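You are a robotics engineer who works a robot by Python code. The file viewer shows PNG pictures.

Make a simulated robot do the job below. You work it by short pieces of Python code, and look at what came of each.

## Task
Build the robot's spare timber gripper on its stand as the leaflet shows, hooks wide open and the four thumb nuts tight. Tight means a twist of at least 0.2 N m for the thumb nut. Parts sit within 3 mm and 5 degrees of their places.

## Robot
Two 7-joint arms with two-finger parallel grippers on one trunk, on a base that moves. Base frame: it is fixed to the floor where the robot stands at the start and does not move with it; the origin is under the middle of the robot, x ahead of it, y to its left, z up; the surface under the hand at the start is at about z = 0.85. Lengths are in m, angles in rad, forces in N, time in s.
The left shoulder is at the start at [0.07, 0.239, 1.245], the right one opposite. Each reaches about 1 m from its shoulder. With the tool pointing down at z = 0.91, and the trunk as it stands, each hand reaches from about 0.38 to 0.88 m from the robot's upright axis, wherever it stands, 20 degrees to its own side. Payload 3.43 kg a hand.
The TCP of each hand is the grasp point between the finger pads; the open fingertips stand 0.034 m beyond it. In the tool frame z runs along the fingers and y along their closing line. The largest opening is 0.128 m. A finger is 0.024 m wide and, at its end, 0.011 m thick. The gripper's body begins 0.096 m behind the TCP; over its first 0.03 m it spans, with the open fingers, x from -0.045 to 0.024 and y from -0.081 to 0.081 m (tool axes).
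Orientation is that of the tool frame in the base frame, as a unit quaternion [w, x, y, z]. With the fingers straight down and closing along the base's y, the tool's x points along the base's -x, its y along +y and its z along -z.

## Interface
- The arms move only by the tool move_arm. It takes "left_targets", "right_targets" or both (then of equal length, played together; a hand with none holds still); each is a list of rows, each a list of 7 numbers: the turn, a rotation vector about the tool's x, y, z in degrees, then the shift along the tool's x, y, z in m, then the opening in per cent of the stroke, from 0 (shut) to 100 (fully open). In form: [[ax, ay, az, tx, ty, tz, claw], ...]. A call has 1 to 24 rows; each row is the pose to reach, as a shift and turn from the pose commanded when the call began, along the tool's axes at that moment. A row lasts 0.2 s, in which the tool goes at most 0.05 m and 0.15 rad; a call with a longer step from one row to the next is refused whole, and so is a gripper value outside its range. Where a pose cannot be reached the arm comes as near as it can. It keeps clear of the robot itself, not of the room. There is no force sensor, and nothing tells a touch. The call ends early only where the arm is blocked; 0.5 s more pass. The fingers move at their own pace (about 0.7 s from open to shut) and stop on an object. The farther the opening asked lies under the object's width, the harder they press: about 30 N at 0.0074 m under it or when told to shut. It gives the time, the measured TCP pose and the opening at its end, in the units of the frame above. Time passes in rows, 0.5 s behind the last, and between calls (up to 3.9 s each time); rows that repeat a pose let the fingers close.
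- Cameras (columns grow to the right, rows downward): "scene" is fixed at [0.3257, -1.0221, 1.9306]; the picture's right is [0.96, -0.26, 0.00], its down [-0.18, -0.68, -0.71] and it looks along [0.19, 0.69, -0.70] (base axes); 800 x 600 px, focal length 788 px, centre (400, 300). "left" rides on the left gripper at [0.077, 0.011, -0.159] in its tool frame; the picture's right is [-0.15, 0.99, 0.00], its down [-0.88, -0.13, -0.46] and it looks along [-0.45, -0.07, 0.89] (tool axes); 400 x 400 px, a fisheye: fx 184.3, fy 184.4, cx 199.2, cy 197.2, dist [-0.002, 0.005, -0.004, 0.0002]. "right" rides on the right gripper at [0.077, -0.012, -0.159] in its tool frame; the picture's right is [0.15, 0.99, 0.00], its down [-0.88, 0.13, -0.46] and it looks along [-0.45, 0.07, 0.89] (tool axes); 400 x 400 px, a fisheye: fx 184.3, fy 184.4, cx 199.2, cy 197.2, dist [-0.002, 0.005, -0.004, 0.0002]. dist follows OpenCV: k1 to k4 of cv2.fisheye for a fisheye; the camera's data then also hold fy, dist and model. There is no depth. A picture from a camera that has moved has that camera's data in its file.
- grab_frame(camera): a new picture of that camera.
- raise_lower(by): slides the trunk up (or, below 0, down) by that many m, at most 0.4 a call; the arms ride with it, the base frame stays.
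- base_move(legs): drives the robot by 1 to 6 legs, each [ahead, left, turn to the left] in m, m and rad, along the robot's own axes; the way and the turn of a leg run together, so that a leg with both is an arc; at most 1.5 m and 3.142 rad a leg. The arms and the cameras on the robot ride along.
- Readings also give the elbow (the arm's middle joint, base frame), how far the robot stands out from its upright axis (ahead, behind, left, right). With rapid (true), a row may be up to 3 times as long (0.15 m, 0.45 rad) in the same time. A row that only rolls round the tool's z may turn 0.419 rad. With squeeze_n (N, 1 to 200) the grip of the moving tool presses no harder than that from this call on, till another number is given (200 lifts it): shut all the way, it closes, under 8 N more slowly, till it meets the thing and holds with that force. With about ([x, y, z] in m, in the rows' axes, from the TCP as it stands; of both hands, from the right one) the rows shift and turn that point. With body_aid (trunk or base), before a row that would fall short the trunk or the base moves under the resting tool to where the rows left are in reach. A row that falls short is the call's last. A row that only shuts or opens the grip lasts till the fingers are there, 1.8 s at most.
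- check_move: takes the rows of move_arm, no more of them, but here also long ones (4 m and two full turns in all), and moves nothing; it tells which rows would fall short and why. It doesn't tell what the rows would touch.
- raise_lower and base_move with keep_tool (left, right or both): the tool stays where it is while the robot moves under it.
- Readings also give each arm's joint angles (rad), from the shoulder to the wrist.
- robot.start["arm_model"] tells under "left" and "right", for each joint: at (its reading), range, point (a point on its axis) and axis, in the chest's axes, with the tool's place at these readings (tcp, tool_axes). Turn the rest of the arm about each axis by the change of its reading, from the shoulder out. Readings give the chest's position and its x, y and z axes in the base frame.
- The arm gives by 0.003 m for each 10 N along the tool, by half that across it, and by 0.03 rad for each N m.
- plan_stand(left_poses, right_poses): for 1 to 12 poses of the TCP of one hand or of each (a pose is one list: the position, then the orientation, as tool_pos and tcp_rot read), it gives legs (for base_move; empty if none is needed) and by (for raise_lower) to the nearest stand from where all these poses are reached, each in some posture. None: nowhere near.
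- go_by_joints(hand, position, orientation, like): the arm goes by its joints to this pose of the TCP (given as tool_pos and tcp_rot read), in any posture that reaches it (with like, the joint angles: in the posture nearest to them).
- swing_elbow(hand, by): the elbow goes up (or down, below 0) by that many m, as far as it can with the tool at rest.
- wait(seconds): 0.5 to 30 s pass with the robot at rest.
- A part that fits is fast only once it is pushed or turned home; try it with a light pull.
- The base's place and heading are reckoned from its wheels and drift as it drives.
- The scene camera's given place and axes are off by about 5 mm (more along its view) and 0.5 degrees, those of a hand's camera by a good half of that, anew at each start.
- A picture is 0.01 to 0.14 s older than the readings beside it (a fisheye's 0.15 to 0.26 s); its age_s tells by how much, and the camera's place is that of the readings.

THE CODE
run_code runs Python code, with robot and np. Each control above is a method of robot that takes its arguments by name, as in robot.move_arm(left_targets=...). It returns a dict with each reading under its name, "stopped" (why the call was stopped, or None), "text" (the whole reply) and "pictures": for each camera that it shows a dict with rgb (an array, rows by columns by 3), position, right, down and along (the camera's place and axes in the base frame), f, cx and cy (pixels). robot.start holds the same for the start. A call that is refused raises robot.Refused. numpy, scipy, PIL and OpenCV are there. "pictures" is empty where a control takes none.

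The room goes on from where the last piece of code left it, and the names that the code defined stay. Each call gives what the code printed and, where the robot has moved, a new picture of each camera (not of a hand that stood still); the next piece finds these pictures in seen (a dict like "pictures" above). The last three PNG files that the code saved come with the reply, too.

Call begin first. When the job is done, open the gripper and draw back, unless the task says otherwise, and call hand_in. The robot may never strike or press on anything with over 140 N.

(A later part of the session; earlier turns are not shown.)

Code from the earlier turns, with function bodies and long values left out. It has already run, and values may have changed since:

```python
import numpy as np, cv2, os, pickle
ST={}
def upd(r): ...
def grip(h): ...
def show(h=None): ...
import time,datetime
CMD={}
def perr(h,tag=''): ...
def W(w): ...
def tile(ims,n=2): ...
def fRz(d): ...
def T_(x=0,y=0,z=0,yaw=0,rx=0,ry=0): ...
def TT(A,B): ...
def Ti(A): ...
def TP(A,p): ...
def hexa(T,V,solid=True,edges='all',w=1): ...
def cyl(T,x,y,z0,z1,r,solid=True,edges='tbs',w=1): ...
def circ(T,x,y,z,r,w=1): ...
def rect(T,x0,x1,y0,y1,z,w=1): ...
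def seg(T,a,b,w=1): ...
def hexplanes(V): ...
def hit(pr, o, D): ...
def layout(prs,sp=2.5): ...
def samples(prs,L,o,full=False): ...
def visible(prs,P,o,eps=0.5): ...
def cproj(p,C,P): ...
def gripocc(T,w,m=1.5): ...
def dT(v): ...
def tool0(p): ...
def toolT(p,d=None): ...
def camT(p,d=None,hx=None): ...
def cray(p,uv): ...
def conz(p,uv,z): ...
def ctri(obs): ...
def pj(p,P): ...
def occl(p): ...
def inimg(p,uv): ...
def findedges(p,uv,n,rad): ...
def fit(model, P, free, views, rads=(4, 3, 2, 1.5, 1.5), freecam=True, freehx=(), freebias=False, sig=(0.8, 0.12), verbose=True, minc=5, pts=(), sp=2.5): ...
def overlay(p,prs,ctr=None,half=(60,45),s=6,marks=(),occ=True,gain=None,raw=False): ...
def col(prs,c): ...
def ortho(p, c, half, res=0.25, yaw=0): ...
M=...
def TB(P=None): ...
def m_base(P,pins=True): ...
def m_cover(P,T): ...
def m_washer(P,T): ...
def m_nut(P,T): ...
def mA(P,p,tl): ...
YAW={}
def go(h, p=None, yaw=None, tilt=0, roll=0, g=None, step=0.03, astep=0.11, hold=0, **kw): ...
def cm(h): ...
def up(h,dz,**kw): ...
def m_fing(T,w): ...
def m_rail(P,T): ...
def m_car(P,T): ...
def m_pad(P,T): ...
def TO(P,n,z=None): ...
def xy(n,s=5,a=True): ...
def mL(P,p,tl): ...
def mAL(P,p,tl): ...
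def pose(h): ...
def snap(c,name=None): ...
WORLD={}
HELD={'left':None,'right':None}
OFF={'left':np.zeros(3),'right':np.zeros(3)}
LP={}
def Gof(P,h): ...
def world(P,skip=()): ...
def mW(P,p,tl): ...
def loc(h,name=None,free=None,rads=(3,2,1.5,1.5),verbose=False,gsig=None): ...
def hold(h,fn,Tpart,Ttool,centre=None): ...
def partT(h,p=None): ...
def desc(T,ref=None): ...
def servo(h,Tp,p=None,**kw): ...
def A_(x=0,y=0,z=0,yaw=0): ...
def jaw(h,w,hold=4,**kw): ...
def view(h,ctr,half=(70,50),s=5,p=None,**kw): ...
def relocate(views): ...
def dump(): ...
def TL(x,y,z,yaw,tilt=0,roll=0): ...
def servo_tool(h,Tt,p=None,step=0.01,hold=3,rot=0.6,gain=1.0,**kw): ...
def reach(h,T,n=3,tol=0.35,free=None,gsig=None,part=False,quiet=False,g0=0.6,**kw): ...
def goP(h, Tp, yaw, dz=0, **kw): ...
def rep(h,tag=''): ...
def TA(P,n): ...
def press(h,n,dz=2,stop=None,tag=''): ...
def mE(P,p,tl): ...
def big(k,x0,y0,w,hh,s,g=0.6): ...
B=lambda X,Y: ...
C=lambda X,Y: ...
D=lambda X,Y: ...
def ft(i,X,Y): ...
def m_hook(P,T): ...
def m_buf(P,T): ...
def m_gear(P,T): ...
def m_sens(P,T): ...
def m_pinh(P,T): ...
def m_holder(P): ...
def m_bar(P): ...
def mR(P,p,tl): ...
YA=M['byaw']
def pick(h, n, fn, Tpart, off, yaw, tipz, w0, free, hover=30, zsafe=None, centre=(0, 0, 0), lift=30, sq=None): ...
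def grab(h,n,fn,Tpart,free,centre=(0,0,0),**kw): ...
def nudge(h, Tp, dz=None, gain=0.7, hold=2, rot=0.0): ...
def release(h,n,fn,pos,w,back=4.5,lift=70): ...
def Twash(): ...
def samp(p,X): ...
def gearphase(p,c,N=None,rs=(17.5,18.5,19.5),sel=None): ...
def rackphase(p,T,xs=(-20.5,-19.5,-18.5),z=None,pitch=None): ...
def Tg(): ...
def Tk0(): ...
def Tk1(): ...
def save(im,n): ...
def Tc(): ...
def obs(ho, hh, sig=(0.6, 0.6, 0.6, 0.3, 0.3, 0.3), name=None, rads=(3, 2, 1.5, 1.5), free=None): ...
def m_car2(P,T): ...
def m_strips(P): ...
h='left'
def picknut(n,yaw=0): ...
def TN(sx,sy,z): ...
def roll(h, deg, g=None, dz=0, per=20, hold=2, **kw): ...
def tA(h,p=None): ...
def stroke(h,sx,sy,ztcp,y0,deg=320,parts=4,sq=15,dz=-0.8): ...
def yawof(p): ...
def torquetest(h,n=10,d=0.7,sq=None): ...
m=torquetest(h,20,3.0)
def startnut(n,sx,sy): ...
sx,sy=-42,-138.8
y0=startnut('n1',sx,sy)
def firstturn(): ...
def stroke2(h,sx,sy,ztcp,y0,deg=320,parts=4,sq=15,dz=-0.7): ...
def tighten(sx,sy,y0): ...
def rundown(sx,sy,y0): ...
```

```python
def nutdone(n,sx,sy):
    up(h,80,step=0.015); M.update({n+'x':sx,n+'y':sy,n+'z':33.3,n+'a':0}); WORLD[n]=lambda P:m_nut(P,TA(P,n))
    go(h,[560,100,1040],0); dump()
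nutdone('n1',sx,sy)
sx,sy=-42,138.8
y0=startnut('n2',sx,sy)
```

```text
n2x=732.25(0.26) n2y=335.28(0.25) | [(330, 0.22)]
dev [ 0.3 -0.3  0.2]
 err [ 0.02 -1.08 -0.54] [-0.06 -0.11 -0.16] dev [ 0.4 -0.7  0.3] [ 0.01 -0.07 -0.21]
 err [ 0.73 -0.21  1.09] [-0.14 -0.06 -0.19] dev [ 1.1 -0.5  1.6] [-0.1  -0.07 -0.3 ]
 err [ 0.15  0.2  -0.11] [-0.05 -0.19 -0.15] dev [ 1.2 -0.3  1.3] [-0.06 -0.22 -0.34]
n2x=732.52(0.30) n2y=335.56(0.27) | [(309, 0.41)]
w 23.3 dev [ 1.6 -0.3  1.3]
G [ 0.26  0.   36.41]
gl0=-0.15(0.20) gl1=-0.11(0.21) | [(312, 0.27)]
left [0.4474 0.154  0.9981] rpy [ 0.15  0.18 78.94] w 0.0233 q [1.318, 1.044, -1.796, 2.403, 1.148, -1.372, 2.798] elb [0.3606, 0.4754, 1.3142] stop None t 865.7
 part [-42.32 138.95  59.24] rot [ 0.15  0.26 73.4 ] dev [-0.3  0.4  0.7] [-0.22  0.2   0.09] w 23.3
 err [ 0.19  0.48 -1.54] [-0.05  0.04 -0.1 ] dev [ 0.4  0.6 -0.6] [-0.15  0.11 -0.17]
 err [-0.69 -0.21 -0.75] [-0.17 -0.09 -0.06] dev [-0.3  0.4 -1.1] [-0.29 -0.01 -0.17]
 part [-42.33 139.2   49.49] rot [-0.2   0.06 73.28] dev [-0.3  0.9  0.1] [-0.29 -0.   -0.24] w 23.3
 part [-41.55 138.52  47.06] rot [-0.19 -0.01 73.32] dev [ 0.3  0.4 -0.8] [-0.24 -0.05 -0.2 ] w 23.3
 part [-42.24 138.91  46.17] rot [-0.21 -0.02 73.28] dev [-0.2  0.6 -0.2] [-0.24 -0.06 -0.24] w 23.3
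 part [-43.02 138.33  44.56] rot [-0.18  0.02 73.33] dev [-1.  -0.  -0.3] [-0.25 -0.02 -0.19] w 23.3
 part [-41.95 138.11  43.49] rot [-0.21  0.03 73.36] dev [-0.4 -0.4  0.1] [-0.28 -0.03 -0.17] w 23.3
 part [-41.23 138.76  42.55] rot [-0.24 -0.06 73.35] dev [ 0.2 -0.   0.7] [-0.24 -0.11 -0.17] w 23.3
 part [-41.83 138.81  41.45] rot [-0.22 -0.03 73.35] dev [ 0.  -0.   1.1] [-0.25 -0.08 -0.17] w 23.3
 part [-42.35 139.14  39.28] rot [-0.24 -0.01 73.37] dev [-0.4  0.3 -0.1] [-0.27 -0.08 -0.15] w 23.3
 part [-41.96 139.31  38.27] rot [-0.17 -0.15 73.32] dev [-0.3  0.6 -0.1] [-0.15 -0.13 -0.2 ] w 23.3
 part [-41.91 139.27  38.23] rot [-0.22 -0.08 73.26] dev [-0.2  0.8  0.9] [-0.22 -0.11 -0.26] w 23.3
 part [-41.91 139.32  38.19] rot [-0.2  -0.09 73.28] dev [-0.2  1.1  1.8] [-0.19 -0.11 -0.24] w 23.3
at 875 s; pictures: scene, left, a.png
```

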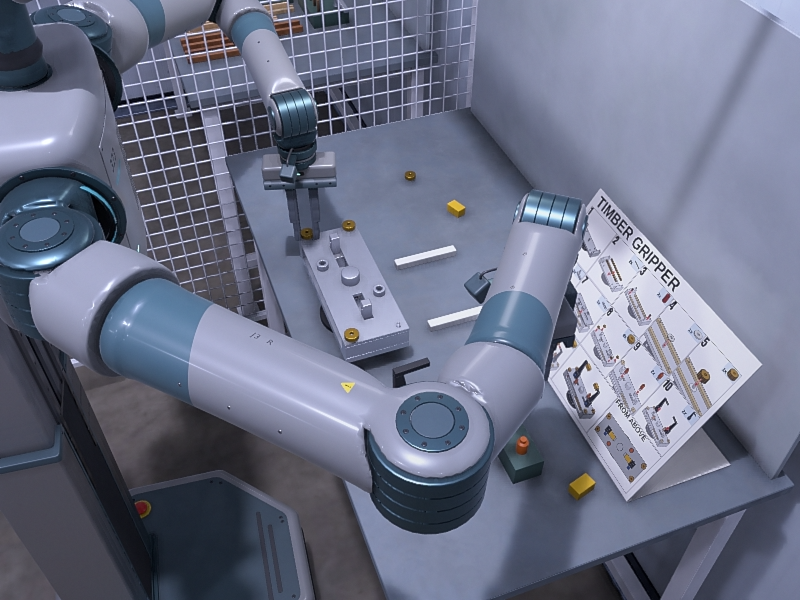

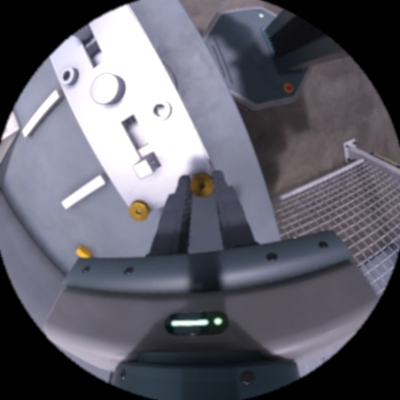

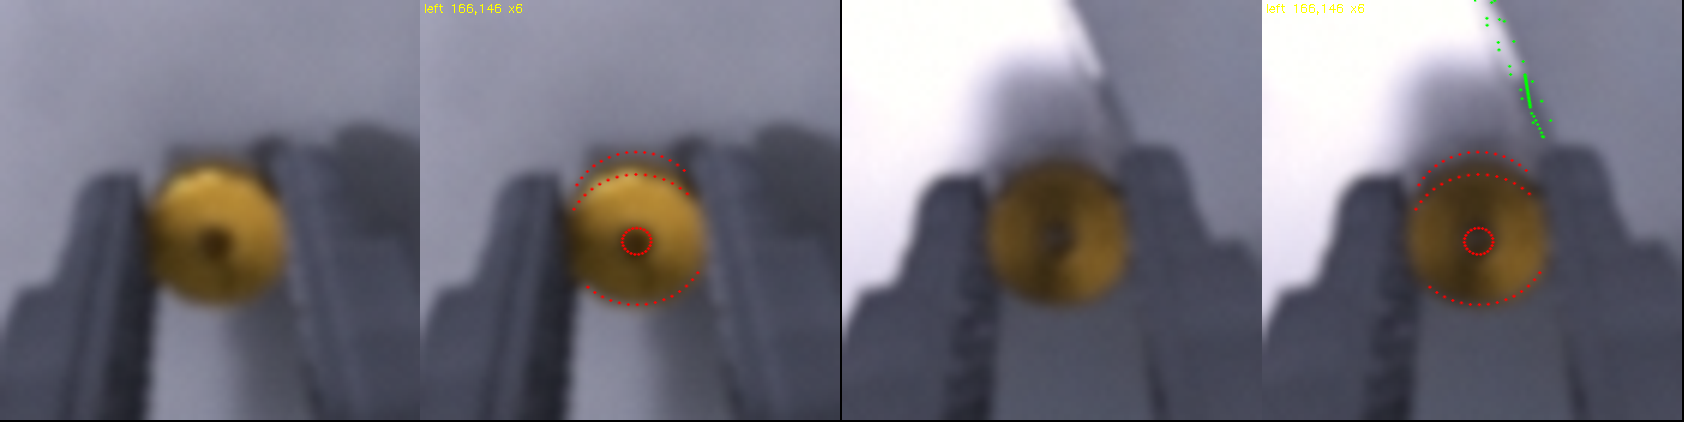

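```python
if firstturn():
    if rundown(sx,sy,y0): tighten(sx,sy,y0)
```

```text
-81 part [-41.72 139.24  37.31] rot [ -0.06  -0.52 -86.66] dev [0.2 0.8 1.6] [-0.16 -0.06 -0.18] w 23.3
-241 part [-41.44 140.02  37.8 ] rot [  0.27  -0.14 113.46] dev [0.3 1.5 2. ] [ 0.18  0.14 -0.06] w 23.3
pull part [-42.02 139.25  36.81] rot [  0.46  -0.12 113.34] dev [-0.1  0.7 -4.4] [ 0.24  0.29 -0.18] w 23.3
 part [-42.05 139.26  36.82] rot [  0.41  -0.18 113.35] dev [-0.2  0.7 -1.3] [ 0.26  0.23 -0.17] w 23.3
z [74.2 73.5 73.8 73.3 73.5] w [23.7 23.7 23.7 23.7 23.7] lag [-0.08 -0.25  0.31  0.12] xy [-41.2 139.1] 
z [73.  72.3 74.3 72.6 73.1] w [23.4 23.4 23.4 23.4 23.4] lag [0.12 0.17 0.26 0.1 ] xy [-41.4 139.1] 
z [71.3 71.2 70.9 71.2 70.9] w [23.5 23.5 23.5 23.5 23.5] lag [-0.28 -0.2   0.04 -0.24] xy [-41.2 140. ] 
z [71.4 71.5 71.5 71.1 71.5] w [23.4 23.4 23.4 23.5 25.3] lag [0.39 0.33 0.54 0.3 ] xy [-41.6 139.7] slip
lag,w [(0.2, 24.6), (0.25, 25.0), (0.34, 24.6), (-0.12, 24.6), (0.45, 25.3), (0.35, 25.1), (0.25, 24.9), (0.12, 24.7), (0.14, 24.2), (0.15, 24.1), (0.07, 23.6), (0.39, 23.8), (0.55, 23.8), (0.4, 23.5), (0.61, 23.9), (0.67, 24.4), (0.63, 24.3)]
free [0.35 0.33 0.22] peak Nm 0.22
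at 964 s; pictures: scene, left
```

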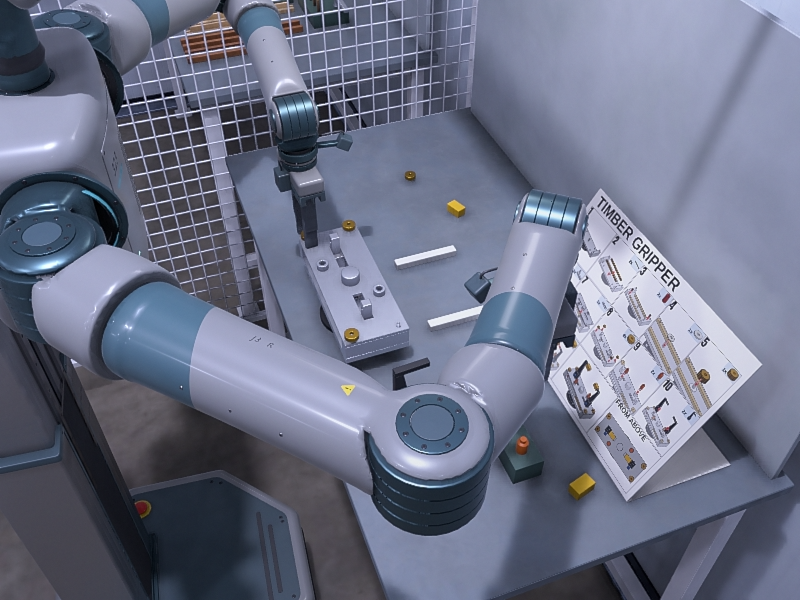

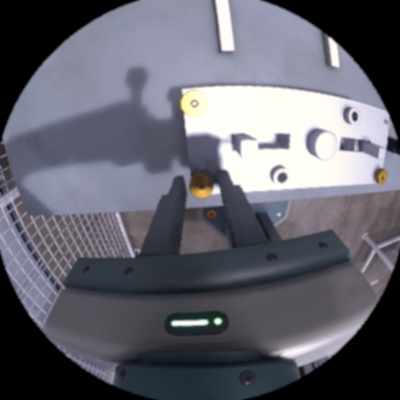

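```python
def tighten(sx,sy,y0,sq=26,pre=48,n=20):
    jaw(h,36,3); roll(h,YAW[h]-(y0-100),per=23); p=loc(h); reach(h,TL(*TP(TB(),[sx,sy,70.5]),YAW[h]),2,tol=0.5,quiet=True)
    jaw(h,0,6,squeeze_n=sq)
    if pre: roll(h,pre,per=6)
    out=[]
    for i in range(n): roll(h,2.5); out.append((loc(h)['adev'][2],grip(h)*1000))
    out=np.array(out); print('lag',np.round(out[:,0],2)); print('w',np.round(out[:,1],1))
    jaw(h,36,3); fr=[]
    for i in range(8): roll(h,2.5); fr.append(loc(h)['adev'][2])
    top=np.convolve(out[:,0],np.ones(3)/3,'valid').max()
    print('free',np.round(fr,2),'peak (mean of 3) Nm %.2f'%(np.radians(top-np.mean(fr))/0.03))
tighten(sx,sy,y0)
```

```text
lag [ 0.44  0.78  0.58  0.77  0.64  0.3   0.56  0.61  0.51  0.27  0.21  0.35  0.11  0.14  0.25  0.07  0.11  0.06  0.12 -0.01]
w [23.2 23.2 23.2 23.4 23.6 23.8 24.  24.1 24.6 24.5 24.7 24.7 24.8 24.8 24.8 24.8 24.7 24.6 24.6 24. ]
free [-0.07 -0.09  0.16 -0.01  0.05 -0.03  0.33  0.07] peak (mean of 3) Nm 0.38
at 994 s; pictures: scene, left
```

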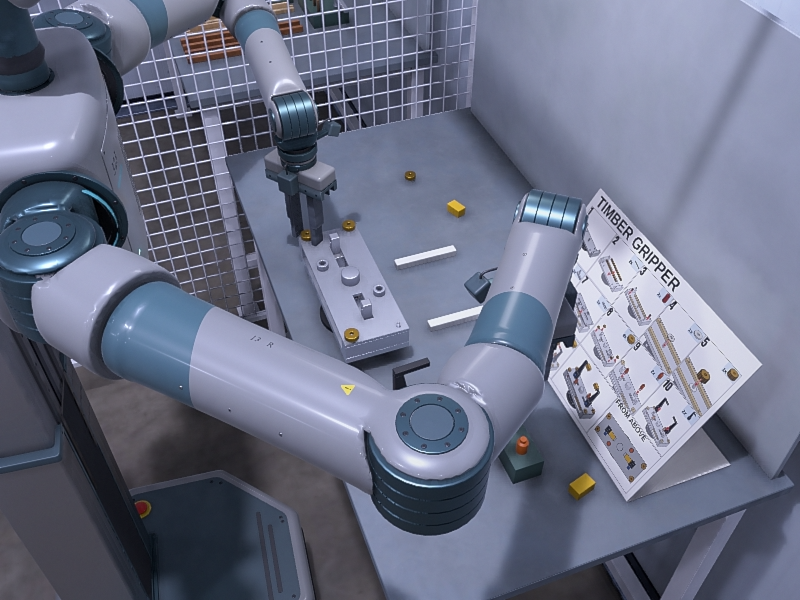

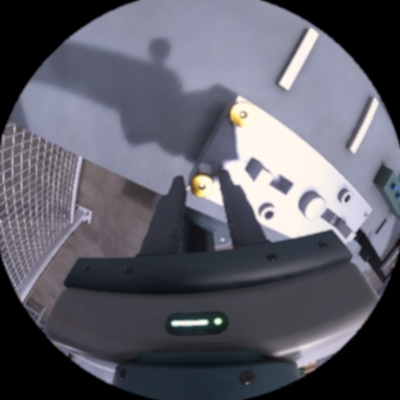

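```python
nutdone('n2',sx,sy)
sx,sy=42,-138.8
y0=startnut('n3',sx,sy)
```

```text
n3x=721.68(0.40) n3y=402.85(0.42) | [(329, 0.27)]
dev [-0.4 -0.7  1. ]
 err [ 0.79 -0.23  1.19] [ 0.12 -0.01  0.25] dev [ 0.4 -0.4  1.9] [0.03 0.09 0.05]
 err [-0.19 -0.55  1.39] [ 0.18 -0.01  0.21] dev [-0.1 -0.8  2.8] [0.14 0.08 0.11]
 err [-0.34  0.33  0.31] [0.2  0.11 0.21] dev [-0.4 -0.4  2.9] [0.23 0.19 0.19]
n3x=721.47(0.44) n3y=402.78(0.46) | [(253, 0.49)]
w 23.2 dev [-1.  -0.2  3.2]
G [-0.62  0.   37.05]
gl0=-0.38(0.20) gl1=-0.01(0.22) | [(290, 0.31)]
left [ 0.5587 -0.1129  1.    ] rpy [-0.16 -0.03 68.88] w 0.0232 q [1.25, 0.323, -1.564, 1.911, 1.244, -1.581, 2.787] elb [0.5239, 0.2252, 1.2436] stop None t 1024.4
 part [  43.44 -136.65   59.94] rot [-0.18  0.14 63.63] dev [0.8 1.4 2. ] [-0.1  -0.1  -0.12] w 23.2
 err [ 0.72  1.27 -0.61] [-0.22 -0.09  0.03] dev [1.1 1.9 1.6] [-0.24 -0.08 -0.03]
 err [-0.71 -0.07  0.26] [-0.19 -0.07  0.  ] dev [0.3 1.8 2. ] [-0.3  -0.09 -0.04]
 part [  41.85 -138.59   49.43] rot [-0.2   0.09 63.66] dev [0.5 2.  2.2] [-0.31 -0.07 -0.01] w 23.2
 part [  42.05 -139.12   47.25] rot [-0.16  0.05 63.68] dev [0.6 1.6 1.5] [-0.26 -0.08  0.  ] w 23.2
 part [  41.84 -138.82   45.81] rot [-0.17  0.09 63.6 ] dev [0.5 1.7 1.6] [-0.28 -0.05 -0.07] w 23.2
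 part [  42.38 -139.64   43.97] rot [-0.13  0.08 63.65] dev [1.  0.9 1.2] [-0.24 -0.04 -0.03] w 23.2
 part [  41.67 -139.22   41.37] rot [-0.24  0.04 63.68] dev [0.4 0.9 0.1] [-0.31 -0.13  0.  ] w 23.2
 part [  41.92 -139.21   40.73] rot [-0.09 -0.07 63.68] dev [0.5 0.6 1. ] [-0.14 -0.13  0.  ] w 23.2
 part [  41.8  -138.98   40.4 ] rot [ 0.08 -0.1  63.68] dev [0.4 0.5 2.1] [ 0.01 -0.05  0.  ] w 23.2
 part [  41.64 -138.8    38.7 ] rot [-0.11  0.01 63.66] dev [0.1 0.7 1.4] [-0.19 -0.08 -0.01] w 23.7
 part [  41.9  -138.6    38.36] rot [-0.16  0.01 63.67] dev [0.2 0.9 2.1] [-0.24 -0.11 -0.  ] w 23.5
 part [  41.9  -138.59   38.38] rot [-0.13 -0.03 63.68] dev [0.1 1.  3.1] [-0.19 -0.13  0.  ] w 23.5
 part [  41.92 -138.6    38.35] rot [-0.11 -0.04 63.71] dev [0.1 1.1 4.1] [-0.16 -0.12  0.03] w 23.5
at 1034 s; pictures: scene, left, a.png
```

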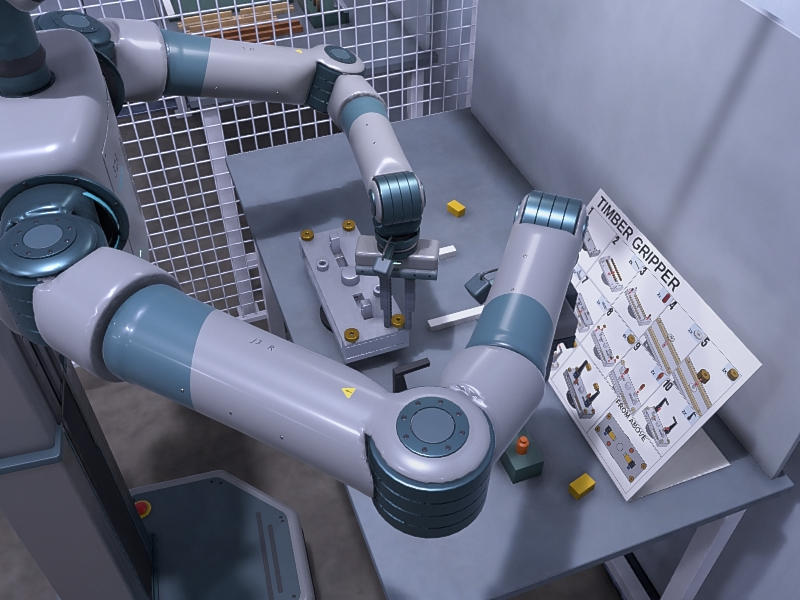

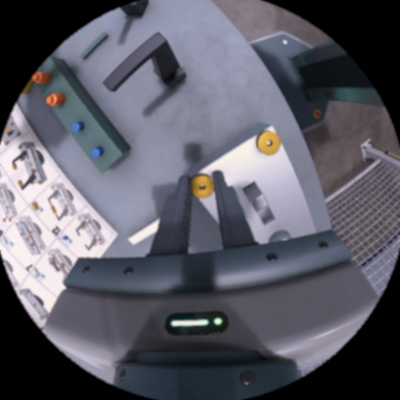

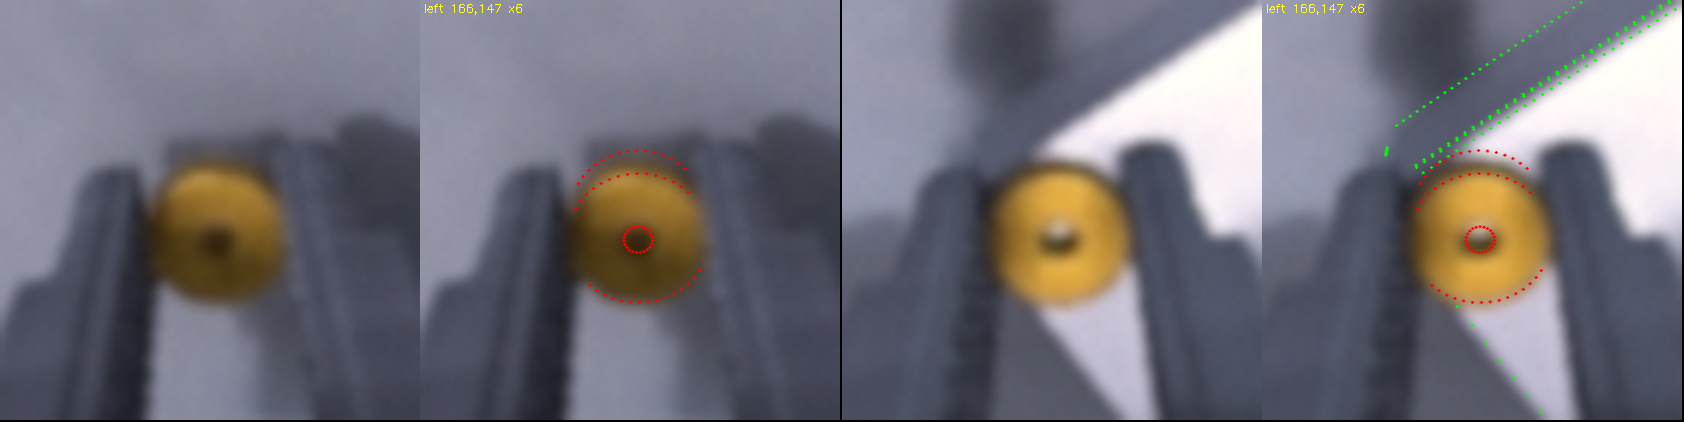

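```python
up(h,1,hold=1)
if firstturn():
    if rundown(sx,sy,y0): tighten(sx,sy,y0,pre=90)
```

```text
-91 part [  42.21 -139.47   38.35] rot [  0.84   0.37 -95.89] dev [0.8 1.8 3.7] [ 0.4  -0.13  0.43] w 23.5
-251 part [  42.32 -138.51   36.57] rot [ -0.35  -0.46 104.19] dev [1.  1.  1.9] [ 0.1  -0.4   0.51] w 23.5
pull part [  41.9  -138.48   36.28] rot [ -0.32  -0.45 103.7 ] dev [ 0.6  1.  -1.6] [ 0.11 -0.37  0.03] w 23.5
 part [  41.9  -138.48   36.3 ] rot [ -0.36  -0.46 103.7 ] dev [0.5 1.  1.5] [ 0.1  -0.4   0.02] w 23.5
z [74.4 74.2 73.8 73.3 74.8] w [23.3 23.3 23.3 23.3 23.3] lag [ 0.16  0.24 -0.12 -0.03] xy [  41.6 -138.7] 
z [73.9 73.8 73.5 73.  73.4] w [23.6 23.6 23.6 23.6 23.6] lag [ 0.19 -0.14  0.44 -0.19] xy [  42.5 -139. ] 
z [72.7 72.7 71.8 72.1 71.3] w [23.5 23.5 23.5 23.5 23.5] lag [0.2  0.39 0.62 0.34] xy [  42.2 -139.3] 
z [71.8 71.8 71.2 70.4 70.8] w [23.5 23.5 23.5 23.8 24.7] lag [0.35 0.17 0.19 0.17] xy [  42.3 -137.7] slip
lag [0.74 0.91 0.77 0.88 0.5  0.64 0.62 0.8  0.63 0.73 0.53 0.59 0.56 0.55 0.5  0.35 0.35 0.3  0.26 0.04]
w [23.4 23.4 23.4 23.7 24.1 24.1 24.3 24.4 25.  24.9 25.  25.  25.  25.  24.9 24.8 24.7 24.2 24.2 23.5]
free [0.41 0.16 0.11 0.14 0.09 0.32 0.18 0.01] peak (mean of 3) Nm 0.39
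at 1127 s; pictures: scene, left
```

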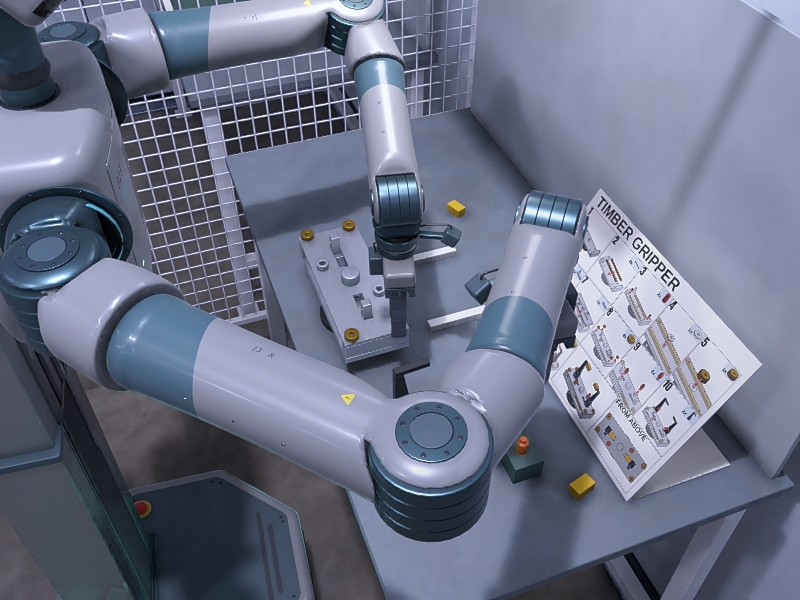

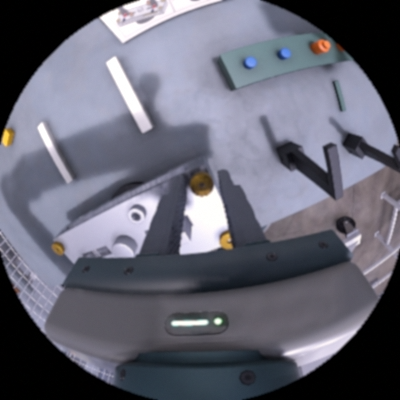

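```python
nutdone('n3',sx,sy)
for (sx,sy,y0) in ((-42,-138.8,56),(42,138.8,92)):
    go(h,TP(TB(),[sx,sy,125]),y0-100,g=W(0.036)); go(h,TP(TB(),[sx,sy,90]),step=0.012,hold=3); p=loc(h); reach(h,TL(*TP(TB(),[sx,sy,78]),YAW[h]),1,quiet=True)
    tighten(sx,sy,y0,pre=48); up(h,80,step=0.015)
go(h,[620,330,1080],0,g=100,squeeze_n=200); dump(); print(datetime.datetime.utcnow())
```

```text
Traceback (most recent call last):
  File "code92", line 5, in <module>
    tighten(sx,sy,y0,pre=48); up(h,80,step=0.015)
    ~~~~~~~^^^^^^^^^^^^^^^^^
  File "code89", line 3, in tighten
    jaw(h,36,3); roll(h,YAW[h]-(y0-100),per=23); p=loc(h); reach(h,TL(*TP(TB(),[sx,sy,70.5]),YAW[h]),2,tol=0.5,quiet=True)
                 ~~~~^^^^^^^^^^^^^^^^^^^^^^^^^^
  File "code78", line 5, in roll
    seq=[(p0+np.array([0,0,dz/1000*i/n]),R0@Rz(deg*i/n),g) for i in range(1,n+1)]; seq+=[seq[-1]]*hold
                                                                                         ~~~^^^^
IndexError: list index out of range
at 1142 s; pictures: scene, left
```

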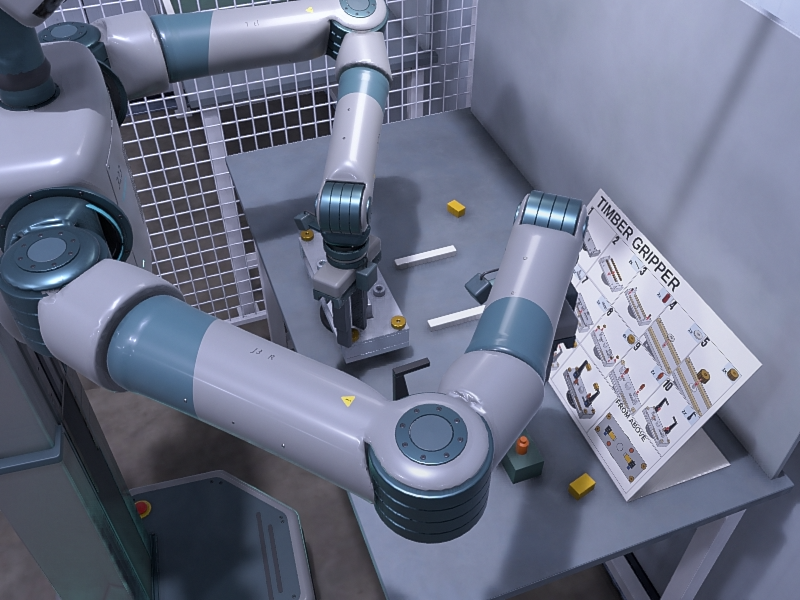

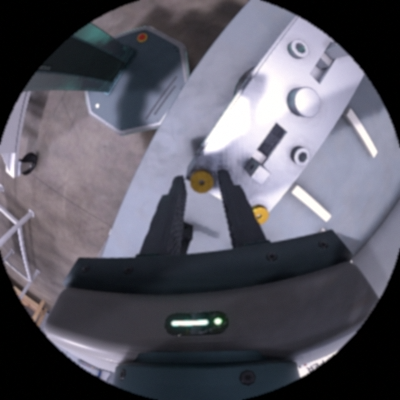

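```python
tighten(-42,-138.8,58,pre=48); up(h,80,step=0.015)
sx,sy,y0=42,138.8,92
go(h,TP(TB(),[sx,sy,130]),y0-102,g=W(0.036)); go(h,TP(TB(),[sx,sy,90]),step=0.012,hold=3); p=loc(h); reach(h,TL(*TP(TB(),[sx,sy,78]),YAW[h]),1,quiet=True)
tighten(sx,sy,y0,pre=48); up(h,80,step=0.015)
go(h,[620,330,1080],0,g=100,squeeze_n=200); dump()
```

```text
lag [0.66 0.64 0.64 0.54 0.74 0.46 0.5  0.32 0.49 0.46 0.53 0.38 0.3  0.11 0.16 0.58 0.67 0.42 0.85 0.95]
w [24.3 24.4 24.6 24.7 24.8 24.9 24.9 24.9 24.9 24.8 24.6 24.3 24.  24.2 23.5 23.6 23.6 23.3 23.4 23.7]
free [0.15 0.14 0.06 0.   0.25 0.18 0.2  0.33] peak (mean of 3) Nm 0.34
lag [ 0.58  0.72  0.82  0.51  0.8   0.37  0.63  0.43  0.43  0.38  0.41  0.33  0.08  0.3   0.33  0.28  0.16  0.21 -0.01 -0.02]
w [23.5 23.5 23.5 23.6 23.6 23.6 24.  24.3 24.2 24.2 24.2 24.3 24.9 25.  25.  25.  24.9 24.8 24.7 24.3]
free [ 0.17  0.03 -0.09 -0.01 -0.11 -0.16 -0.11  0.01] peak (mean of 3) Nm 0.43
at 1215 s; pictures: scene, left
```

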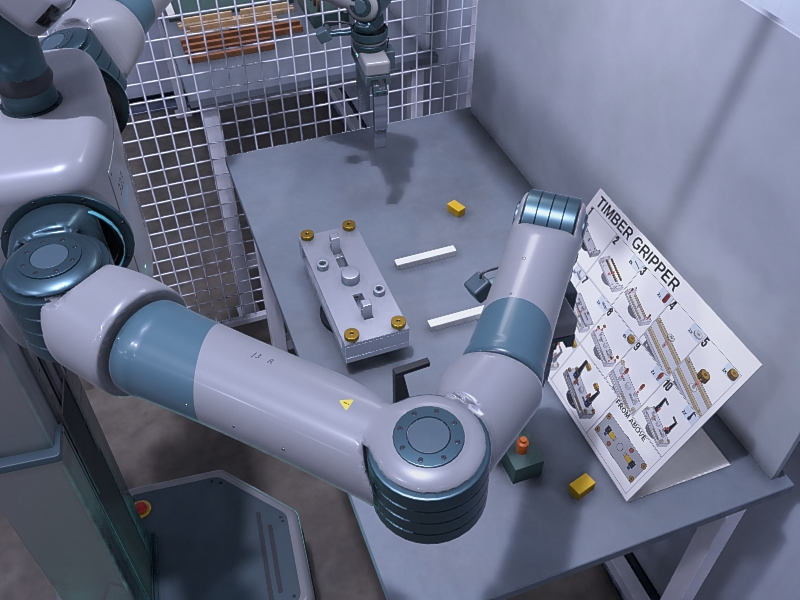

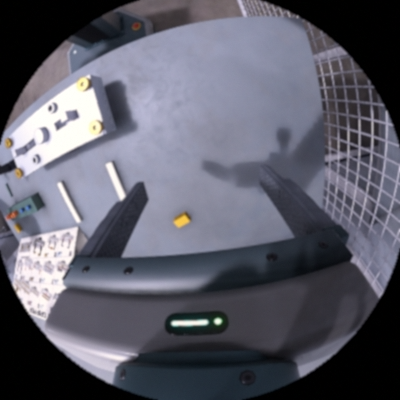

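```python
h='right'
def picksens(n):
    Ts=lambda:TO(M,n,M['tz']+M['hoh'])
    go(h,[M[n+'x'],M[n+'y'],1030],YA,g=W(0.036),squeeze_n=200)
    pick(h,n,m_sens,Ts,(0,0),YA,5,36,xy(n,1,False),hover=35)
    grab(h,n,m_sens,Ts,None)
    for dz in (2,3,5,10,20):
        up(h,dz,step=0.004,hold=2); p=loc(h); print(dz,np.round(p['dev'],1))
    p=loc(h,gsig=(.6,.3,0,0,0,0)); return view(h,partT(h)[0],(35,35),6,raw=True)
a1=picksens('e0')
ps=snap('scene'); save(tile([a1,overlay(ps,None,partT(h)[0],(35,35),6)]),'a.png')
```

```text
e0x=681.34(0.24) e0y=-324.61(0.25) | [(1593, 0.27)]
dev [ 1.4 -1.3 -1.8]
 err [0.01 0.32 1.45] [-0.19 -0.02  0.16] dev [ 0.9 -0.4 -0. ] [-0.34 -0.03  0.17]
 err [-0.33  0.07  0.77] [-0.19 -0.07  0.19] dev [ 0.5 -0.5  0.2] [-0.41 -0.09  0.27]
 err [-0.58  0.09 -0.15] [ 0.26 -0.15 -0.32] dev [ 0.  -0.4 -0.1] [-0.03 -0.2  -0.17]
e0x=681.14(0.25) e0y=-324.75(0.24) | [(1398, 0.23)]
w 16.400000000000002 dev [-0.1 -0.3 -0. ]
G [-0.39  0.   38.93]
2 [-1.  -0.1 -1.3]
3 [-1.  -0.2 -0.8]
5 [-1.  -0.2 -0.8]
10 [-0.  -0.1 -1. ]
20 [-0.9 -0.8 -1.8]
gr0=0.14(0.31) gr1=-0.00(0.25) | [(1602, 0.25)]
at 1229 s; pictures: scene, right, a.png
```

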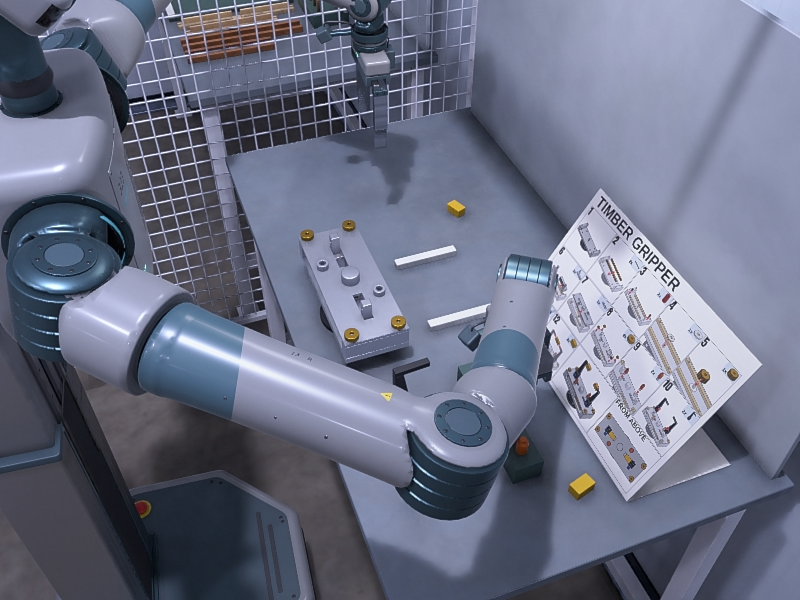

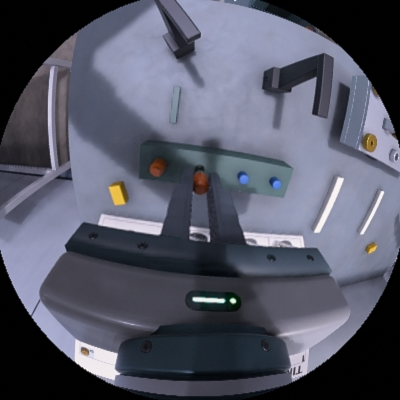

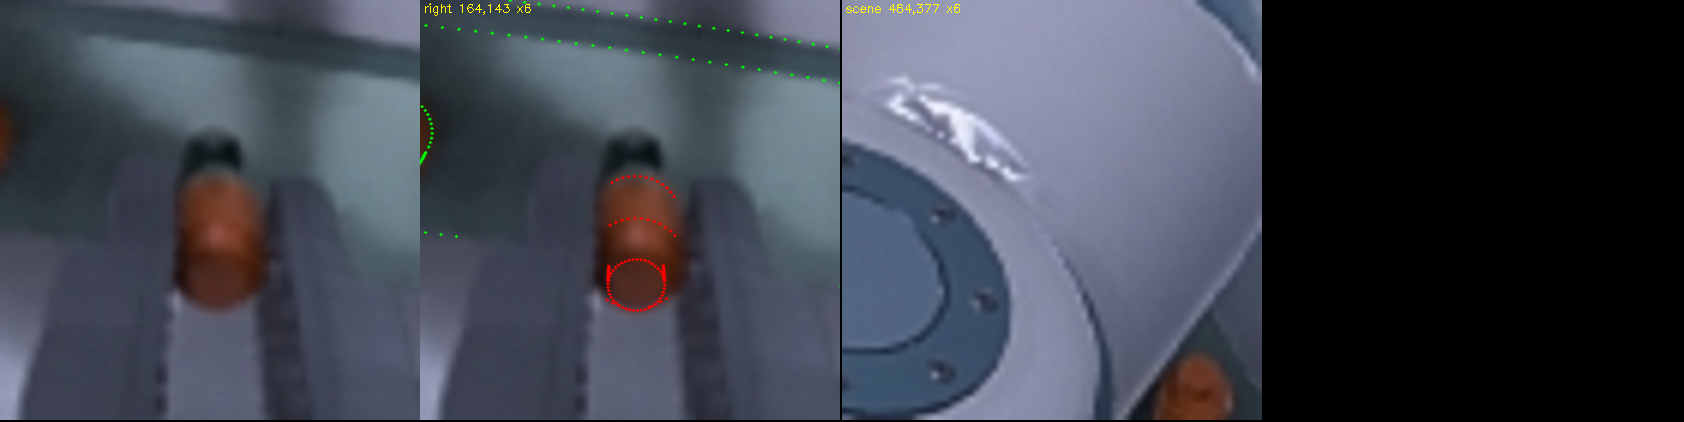

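```python
def putsens(sx,sy):
    up(h,110); T=TT(TB(),T_(M['cvx']+sx,M['cvy']+sy,45.1)); T=(T[0],fRz(0))
    goP(h,T,YA,dz=75); goP(h,T,YA,dz=34,step=0.012,hold=3); rep(h)
    reach(h,(T[0]+[0,0,24],T[1]),2,part=True)
    for dz in (-2,-2,-2,-2,-2,-2,-2,-2,-2,-2,-2,-2,-2,-2,-2):
        nudge(h,T,dz,gain=0.45); p=rep(h)
        if p['dev'][2]-OFF[h][2]>3.5: break
    save(view(h,partT(h)[0],(35,35),6,raw=True),'a.png')
putsens(38,-50)
```

```text
part [ 39.19 -50.89  77.49] rot [-0.36  0.01 -5.03] dev [ 1.2 -0.8 -1.6] [-0.17 -0.09  0.15] w 16.4
 err [-0.74  0.32 -0.52] [ 0.05 -0.08 -0.02] dev [ 0.2 -0.4 -1.5] [-0.2  -0.14  0.13]
 err [-0.17 -0.58 -1.75] [ 0.05 -0.06 -0.04] dev [ 0.1 -1.1 -3.1] [-0.18 -0.16  0.1 ]
 part [ 38.14 -49.23  66.78] rot [ 0.05 -0.01 -5.58] dev [ 0.2 -0.3 -1.7] [-0.18 -0.1   0.08] w 16.4
 part [ 37.73 -49.58  65.28] rot [ 0.05 -0.05 -5.54] dev [-0.2 -0.5 -1.2] [-0.18 -0.14  0.11] w 16.4
 part [ 37.19 -49.67  62.53] rot [ 0.04 -0.05 -5.54] dev [-0.9 -0.6 -2. ] [-0.19 -0.15  0.11] w 16.4
 part [ 37.25 -49.6   60.53] rot [ 0.07 -0.09 -5.56] dev [-1.3 -0.5 -2. ] [-0.15 -0.18  0.09] w 16.4
 part [ 37.83 -50.14  58.93] rot [ 0.13 -0.18 -5.56] dev [-1.1 -1.1 -1.6] [-0.09 -0.27  0.09] w 16.4
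 part [ 37.81 -50.1   57.53] rot [ 0.24 -0.21 -5.55] dev [-1.2 -1.3 -1. ] [ 0.02 -0.29  0.11] w 16.4
 part [ 37.82 -49.96  55.13] rot [ 0.06 -0.12 -5.56] dev [-1.3 -1.2 -1.4] [-0.16 -0.21  0.09] w 16.4
 part [ 37.78 -49.74  53.14] rot [ 0.03 -0.06 -5.56] dev [-1.4 -1.1 -1.4] [-0.19 -0.15  0.09] w 16.4
 part [ 38.65 -49.67  50.69] rot [ 0.04 -0.06 -5.56] dev [-0.7 -1.  -1.8] [-0.19 -0.15  0.09] w 16.4
 part [ 38.16 -49.31  48.99] rot [ 0.01 -0.04 -5.55] dev [-1.  -0.6 -1.5] [-0.22 -0.14  0.11] w 16.4
 part [ 37.81 -49.71  46.98] rot [ 0.03 -0.04 -5.54] dev [-1.3 -0.9 -1.5] [-0.2  -0.14  0.11] w 16.4
 part [ 37.79 -49.65  45.72] rot [ 0.01 -0.03 -5.54] dev [-1.4 -0.8 -0.8] [-0.21 -0.12  0.11] w 16.4
 part [ 38.18 -49.67  44.65] rot [-0.19  0.03 -5.55] dev [-1.2 -0.7  0.2] [-0.42 -0.08  0.1 ] w 16.4
 part [ 38.18 -49.64  44.64] rot [-0.13 -0.08 -5.55] dev [-1.2 -0.7  2.1] [-0.35 -0.18  0.1 ] w 16.4
at 1246 s; pictures: scene, right, a.png
```

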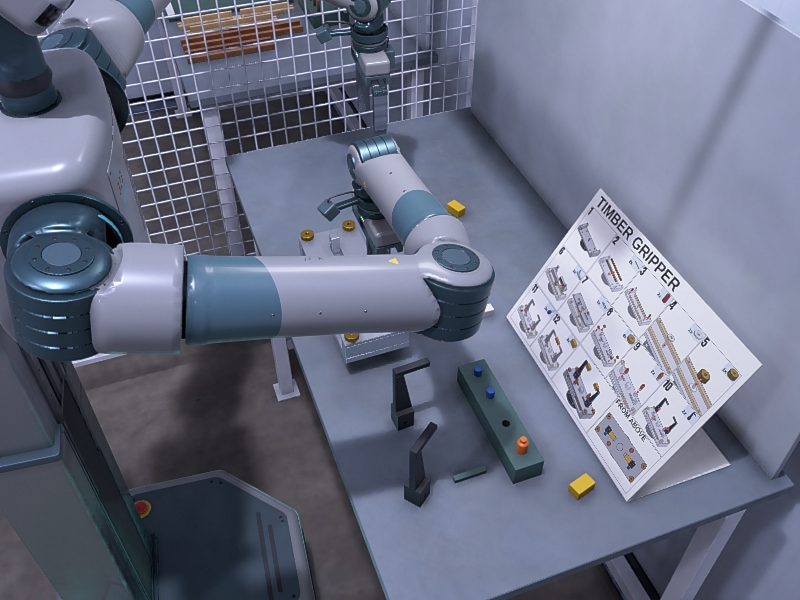

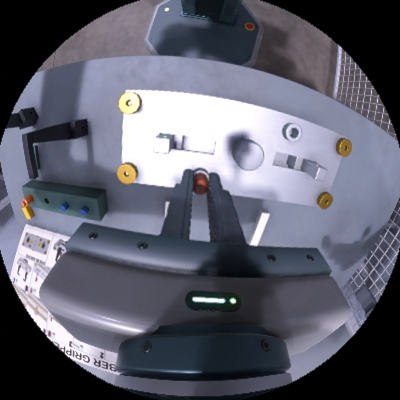

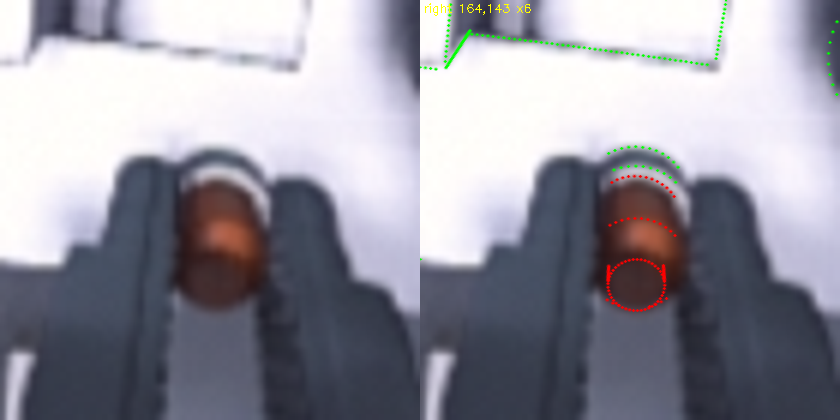

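```python
press(h,2,2)
for dz in (7,1.5,1.5,1):
    up(h,dz,hold=2); rep(h,'pull')
```

```text
part [ 38.2  -49.63  44.67] rot [-0.11 -0.03 -5.53] dev [-1.1 -0.7  4.2] [-0.34 -0.13  0.13] w 16.4
 part [ 38.22 -49.62  44.6 ] rot [-0.12 -0.02 -5.53] dev [-1.1 -0.7  6.1] [-0.34 -0.12  0.12] w 16.4
pull part [ 38.18 -49.66  44.69] rot [-0.14  0.04 -5.53] dev [-1.1 -0.7 -0.8] [-0.37 -0.06  0.12] w 16.4
pull part [ 38.18 -49.66  44.67] rot [-0.12  0.03 -5.53] dev [-1.1 -0.7 -2.3] [-0.35 -0.07  0.12] w 16.4
pull part [ 38.19 -49.65  44.65] rot [-0.12  0.03 -5.54] dev [-1.1 -0.7 -3.9] [-0.35 -0.07  0.11] w 16.4
pull part [ 38.2  -49.65  44.69] rot [-0.11  0.05 -5.54] dev [-1.1 -0.7 -4.8] [-0.34 -0.04  0.11] w 16.4
at 1250 s; pictures: scene
```

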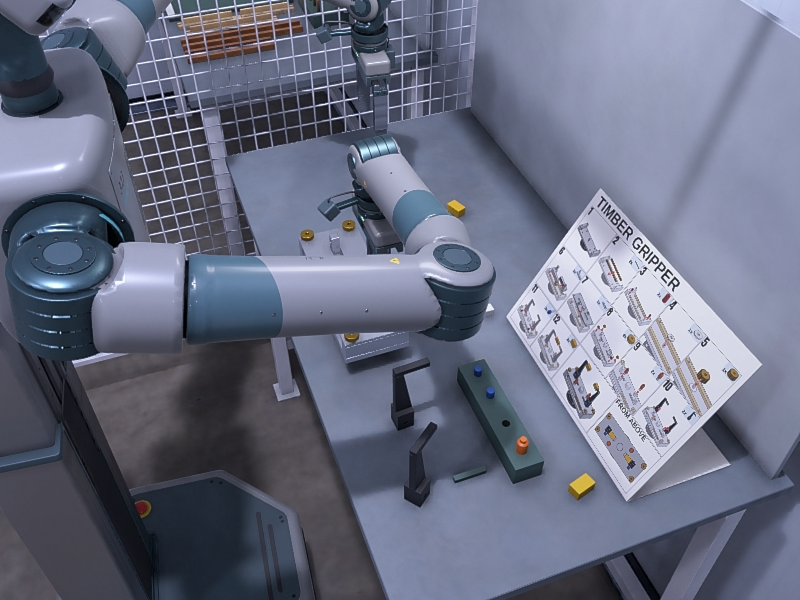

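```python
release(h,'e0',m_sens,(38.1,-49.7,44.8,0),32,back=-3.3,lift=90)
go(h,[640,-150,1070])
a1=picksens('e1'); putsens(-38,50)
```

```text
open 31.3
e1x=686.58(0.35) e1y=-379.40(0.31) | [(1460, 0.28)]
dev [-3.2 -0.7 -0.9]
 err [-0.63  0.1   0.52] [ 0.12  0.05 -0.17] dev [-2.1 -0.5 -0.6] [-0.04  0.07 -0.  ]
 err [ 0.12 -0.53 -0.42] [ 0.09  0.1  -0.3 ] dev [-1.7 -1.1 -1.2] [-0.03  0.14 -0.2 ]
 err [0.12 0.81 0.44] [ 0.09  0.06 -0.29] dev [-1.6 -0.2 -0.7] [ 0.01  0.14 -0.31]
e1x=686.32(0.31) e1y=-379.40(0.28) | [(1094, 0.22)]
w 16.6 dev [-1.7 -0.6 -0.7]
G [ 0.16  0.   39.46]
2 [-0.9 -1.  -0.9]
3 [-1.1 -1.  -0.8]
5 [-1.2 -1.1 -0.9]
10 [-1.6 -1.5 -1. ]
20 [-1.4  0.1 -1.7]
gr0=-0.06(0.30) gr1=-0.02(0.27) | [(1476, 0.22)]
 part [-39.56  50.67  76.91] rot [-0.16 -0.12 -5.44] dev [-1.8  0.3 -2.2] [-0.09  0.06  0.28] w 16.6
 err [ 0.36  0.44 -0.19] [-0.17 -0.03  0.08] dev [-1.4  0.3 -2. ] [-0.25  0.04  0.18]
 err [ 0.15 -0.62 -0.36] [-0.16 -0.1   0.06] dev [-1.4 -0.2 -2.3] [-0.31 -0.04  0.19]
 part [-37.62  50.07  66.72] rot [-0.22 -0.09 -5.47] dev [-1.2 -0.1 -2.3] [-0.37 -0.04  0.17] w 16.6
 part [-38.01  50.18  65.03] rot [-0.16 -0.1  -5.44] dev [-1.4 -0.1 -2. ] [-0.31 -0.05  0.21] w 16.6
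 part [-37.45  49.56  63.28] rot [-0.22 -0.05 -5.44] dev [-0.8 -0.7 -1.8] [-0.37  0.    0.21] w 16.6
 part [-37.09  49.64  61.6 ] rot [-0.16 -0.05 -5.47] dev [-0.2 -0.9 -1.4] [-0.31  0.01  0.17] w 16.6
 part [-37.74  50.22  59.4 ] rot [-0.2  -0.05 -5.42] dev [-0.6 -0.7 -1.6] [-0.35  0.01  0.22] w 16.6
 part [-37.62  50.85  56.95] rot [-0.22 -0.07 -5.47] dev [-0.4 -0.  -2.1] [-0.36 -0.02  0.17] w 16.6
 part [-38.14  50.27  55.  ] rot [-0.16 -0.11 -5.44] dev [-0.8 -0.4 -2. ] [-0.3  -0.05  0.21] w 16.6
 part [-38.12  50.3   53.04] rot [-0.16 -0.14 -5.45] dev [-0.9 -0.4 -2. ] [-0.31 -0.09  0.2 ] w 16.6
 part [-38.26  50.39  51.95] rot [-0.08 -0.2  -5.45] dev [-1.2 -0.4 -1.1] [-0.22 -0.14  0.19] w 16.6
 part [-38.22  50.    49.57] rot [-0.02 -0.17 -5.43] dev [-1.3 -0.8 -1.5] [-0.16 -0.11  0.22] w 16.6
 part [-38.04  50.16  47.66] rot [ 0.05 -0.27 -5.47] dev [-1.3 -0.9 -1.4] [-0.09 -0.2   0.17] w 16.6
 part [-37.86  50.02  45.17] rot [-0.12 -0.19 -5.47] dev [-1.1 -0.9 -1.9] [-0.27 -0.13  0.17] w 16.6
 part [-37.57  50.35  44.5 ] rot [-0.17 -0.24 -5.5 ] dev [-0.9 -0.7 -0.5] [-0.31 -0.19  0.14] w 16.6
 part [-37.66  50.39  44.57] rot [-0.19 -0.24 -5.49] dev [-0.8 -0.6  1.5] [-0.33 -0.19  0.15] w 16.6
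 part [-37.64  50.37  44.62] rot [-0.18 -0.24 -5.49] dev [-0.7 -0.6  3.6] [-0.32 -0.19  0.15] w 16.6
at 1289 s; pictures: scene, right, a.png
```

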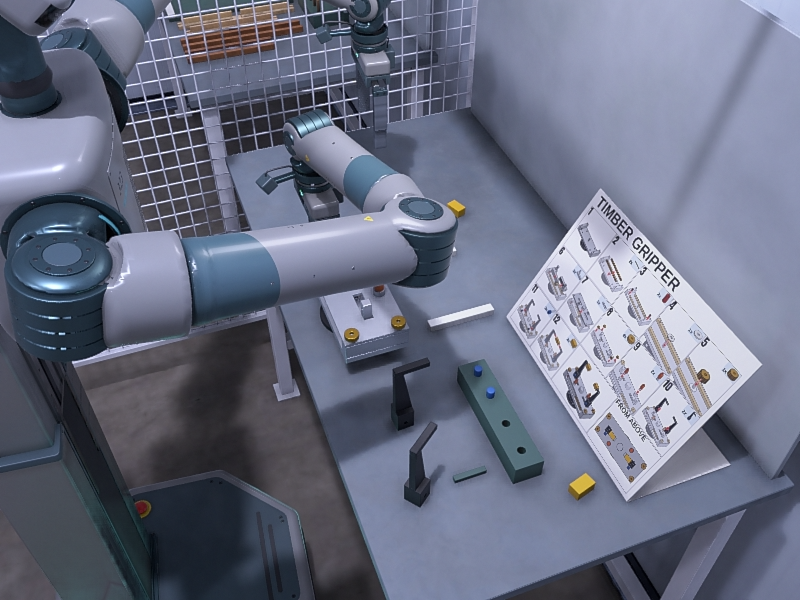

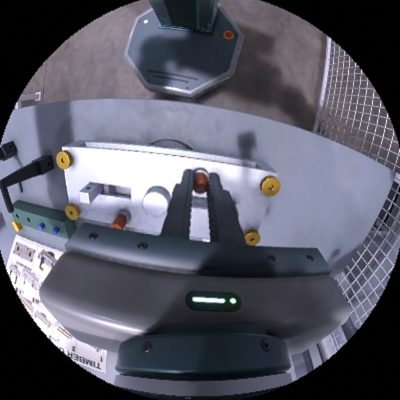

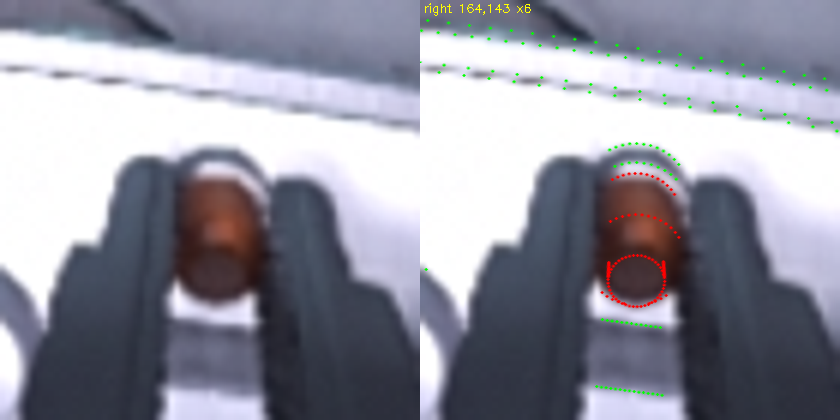

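```python
press(h,1,2)
for dz in (7,3):
    up(h,dz,hold=2); rep(h,'pull')
release(h,'e1',m_sens,(-37.8,50.3,44.8,0),32,back=-2.5,lift=100); dump()
go(h,[560,-150,1085]); go(h,[520,-390,1085],M['h1a'],g=W(0.04))
def Th1(): return TO(M,'h1')
pick(h,'h1',m_hook,Th1,(-3,0),lambda:M['h1a'],50,40,xy('h1',1),hover=40); show(h)
a1=view(h,TP(Th1(),[0,0,70]),(50,60),5,raw=True,gain=0.6)
save(a1,'a.png')
```

```text
part [-37.65  50.37  44.65] rot [-0.18 -0.25 -5.49] dev [-0.7 -0.6  5.6] [-0.32 -0.2   0.15] w 16.6
pull part [-37.6   50.36  44.66] rot [-0.16 -0.19 -5.46] dev [-0.6 -0.6 -1.4] [-0.3  -0.14  0.19] w 16.6
pull part [-37.55  50.32  44.52] rot [-0.13 -0.24 -5.49] dev [-0.6 -0.6 -4.5] [-0.27 -0.18  0.15] w 16.6
open 31.5
h1x=513.57(0.55) h1y=-392.11(0.50) h1a=42.98(0.37) | [(215, 0.24)]
dev [-2.7 -0.7 -2.9]
 err [1.7  0.47 0.51] [ 0.05  0.05 -0.12] dev [-0.4  0.3 -1.9] [-0.04  0.1  -0.06]
 err [0.65 1.61 0.61] [ 0.07  0.01 -0.27] dev [-0.4  1.7 -1.5] [ 0.    0.08 -0.26]
 err [ 0.85 -0.99  0.48] [ 0.   -0.03 -0.25] dev [ 0.3  0.4 -1.1] [-0.04  0.04 -0.35]
h1x=514.00(0.64) h1y=-392.85(0.65) h1a=42.91(0.48) | [(161, 0.17)]
right [ 0.512  -0.3962  0.9351] rpy [ 0.    0.   42.68] w 0.0395 q [1.243, 0.983, -1.696, 2.19, -1.962, 1.358, -2.628] elb [0.3769, -0.6944, 1.2538] stop None t 1305.1
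at 1305 s; pictures: scene, right, a.png
```

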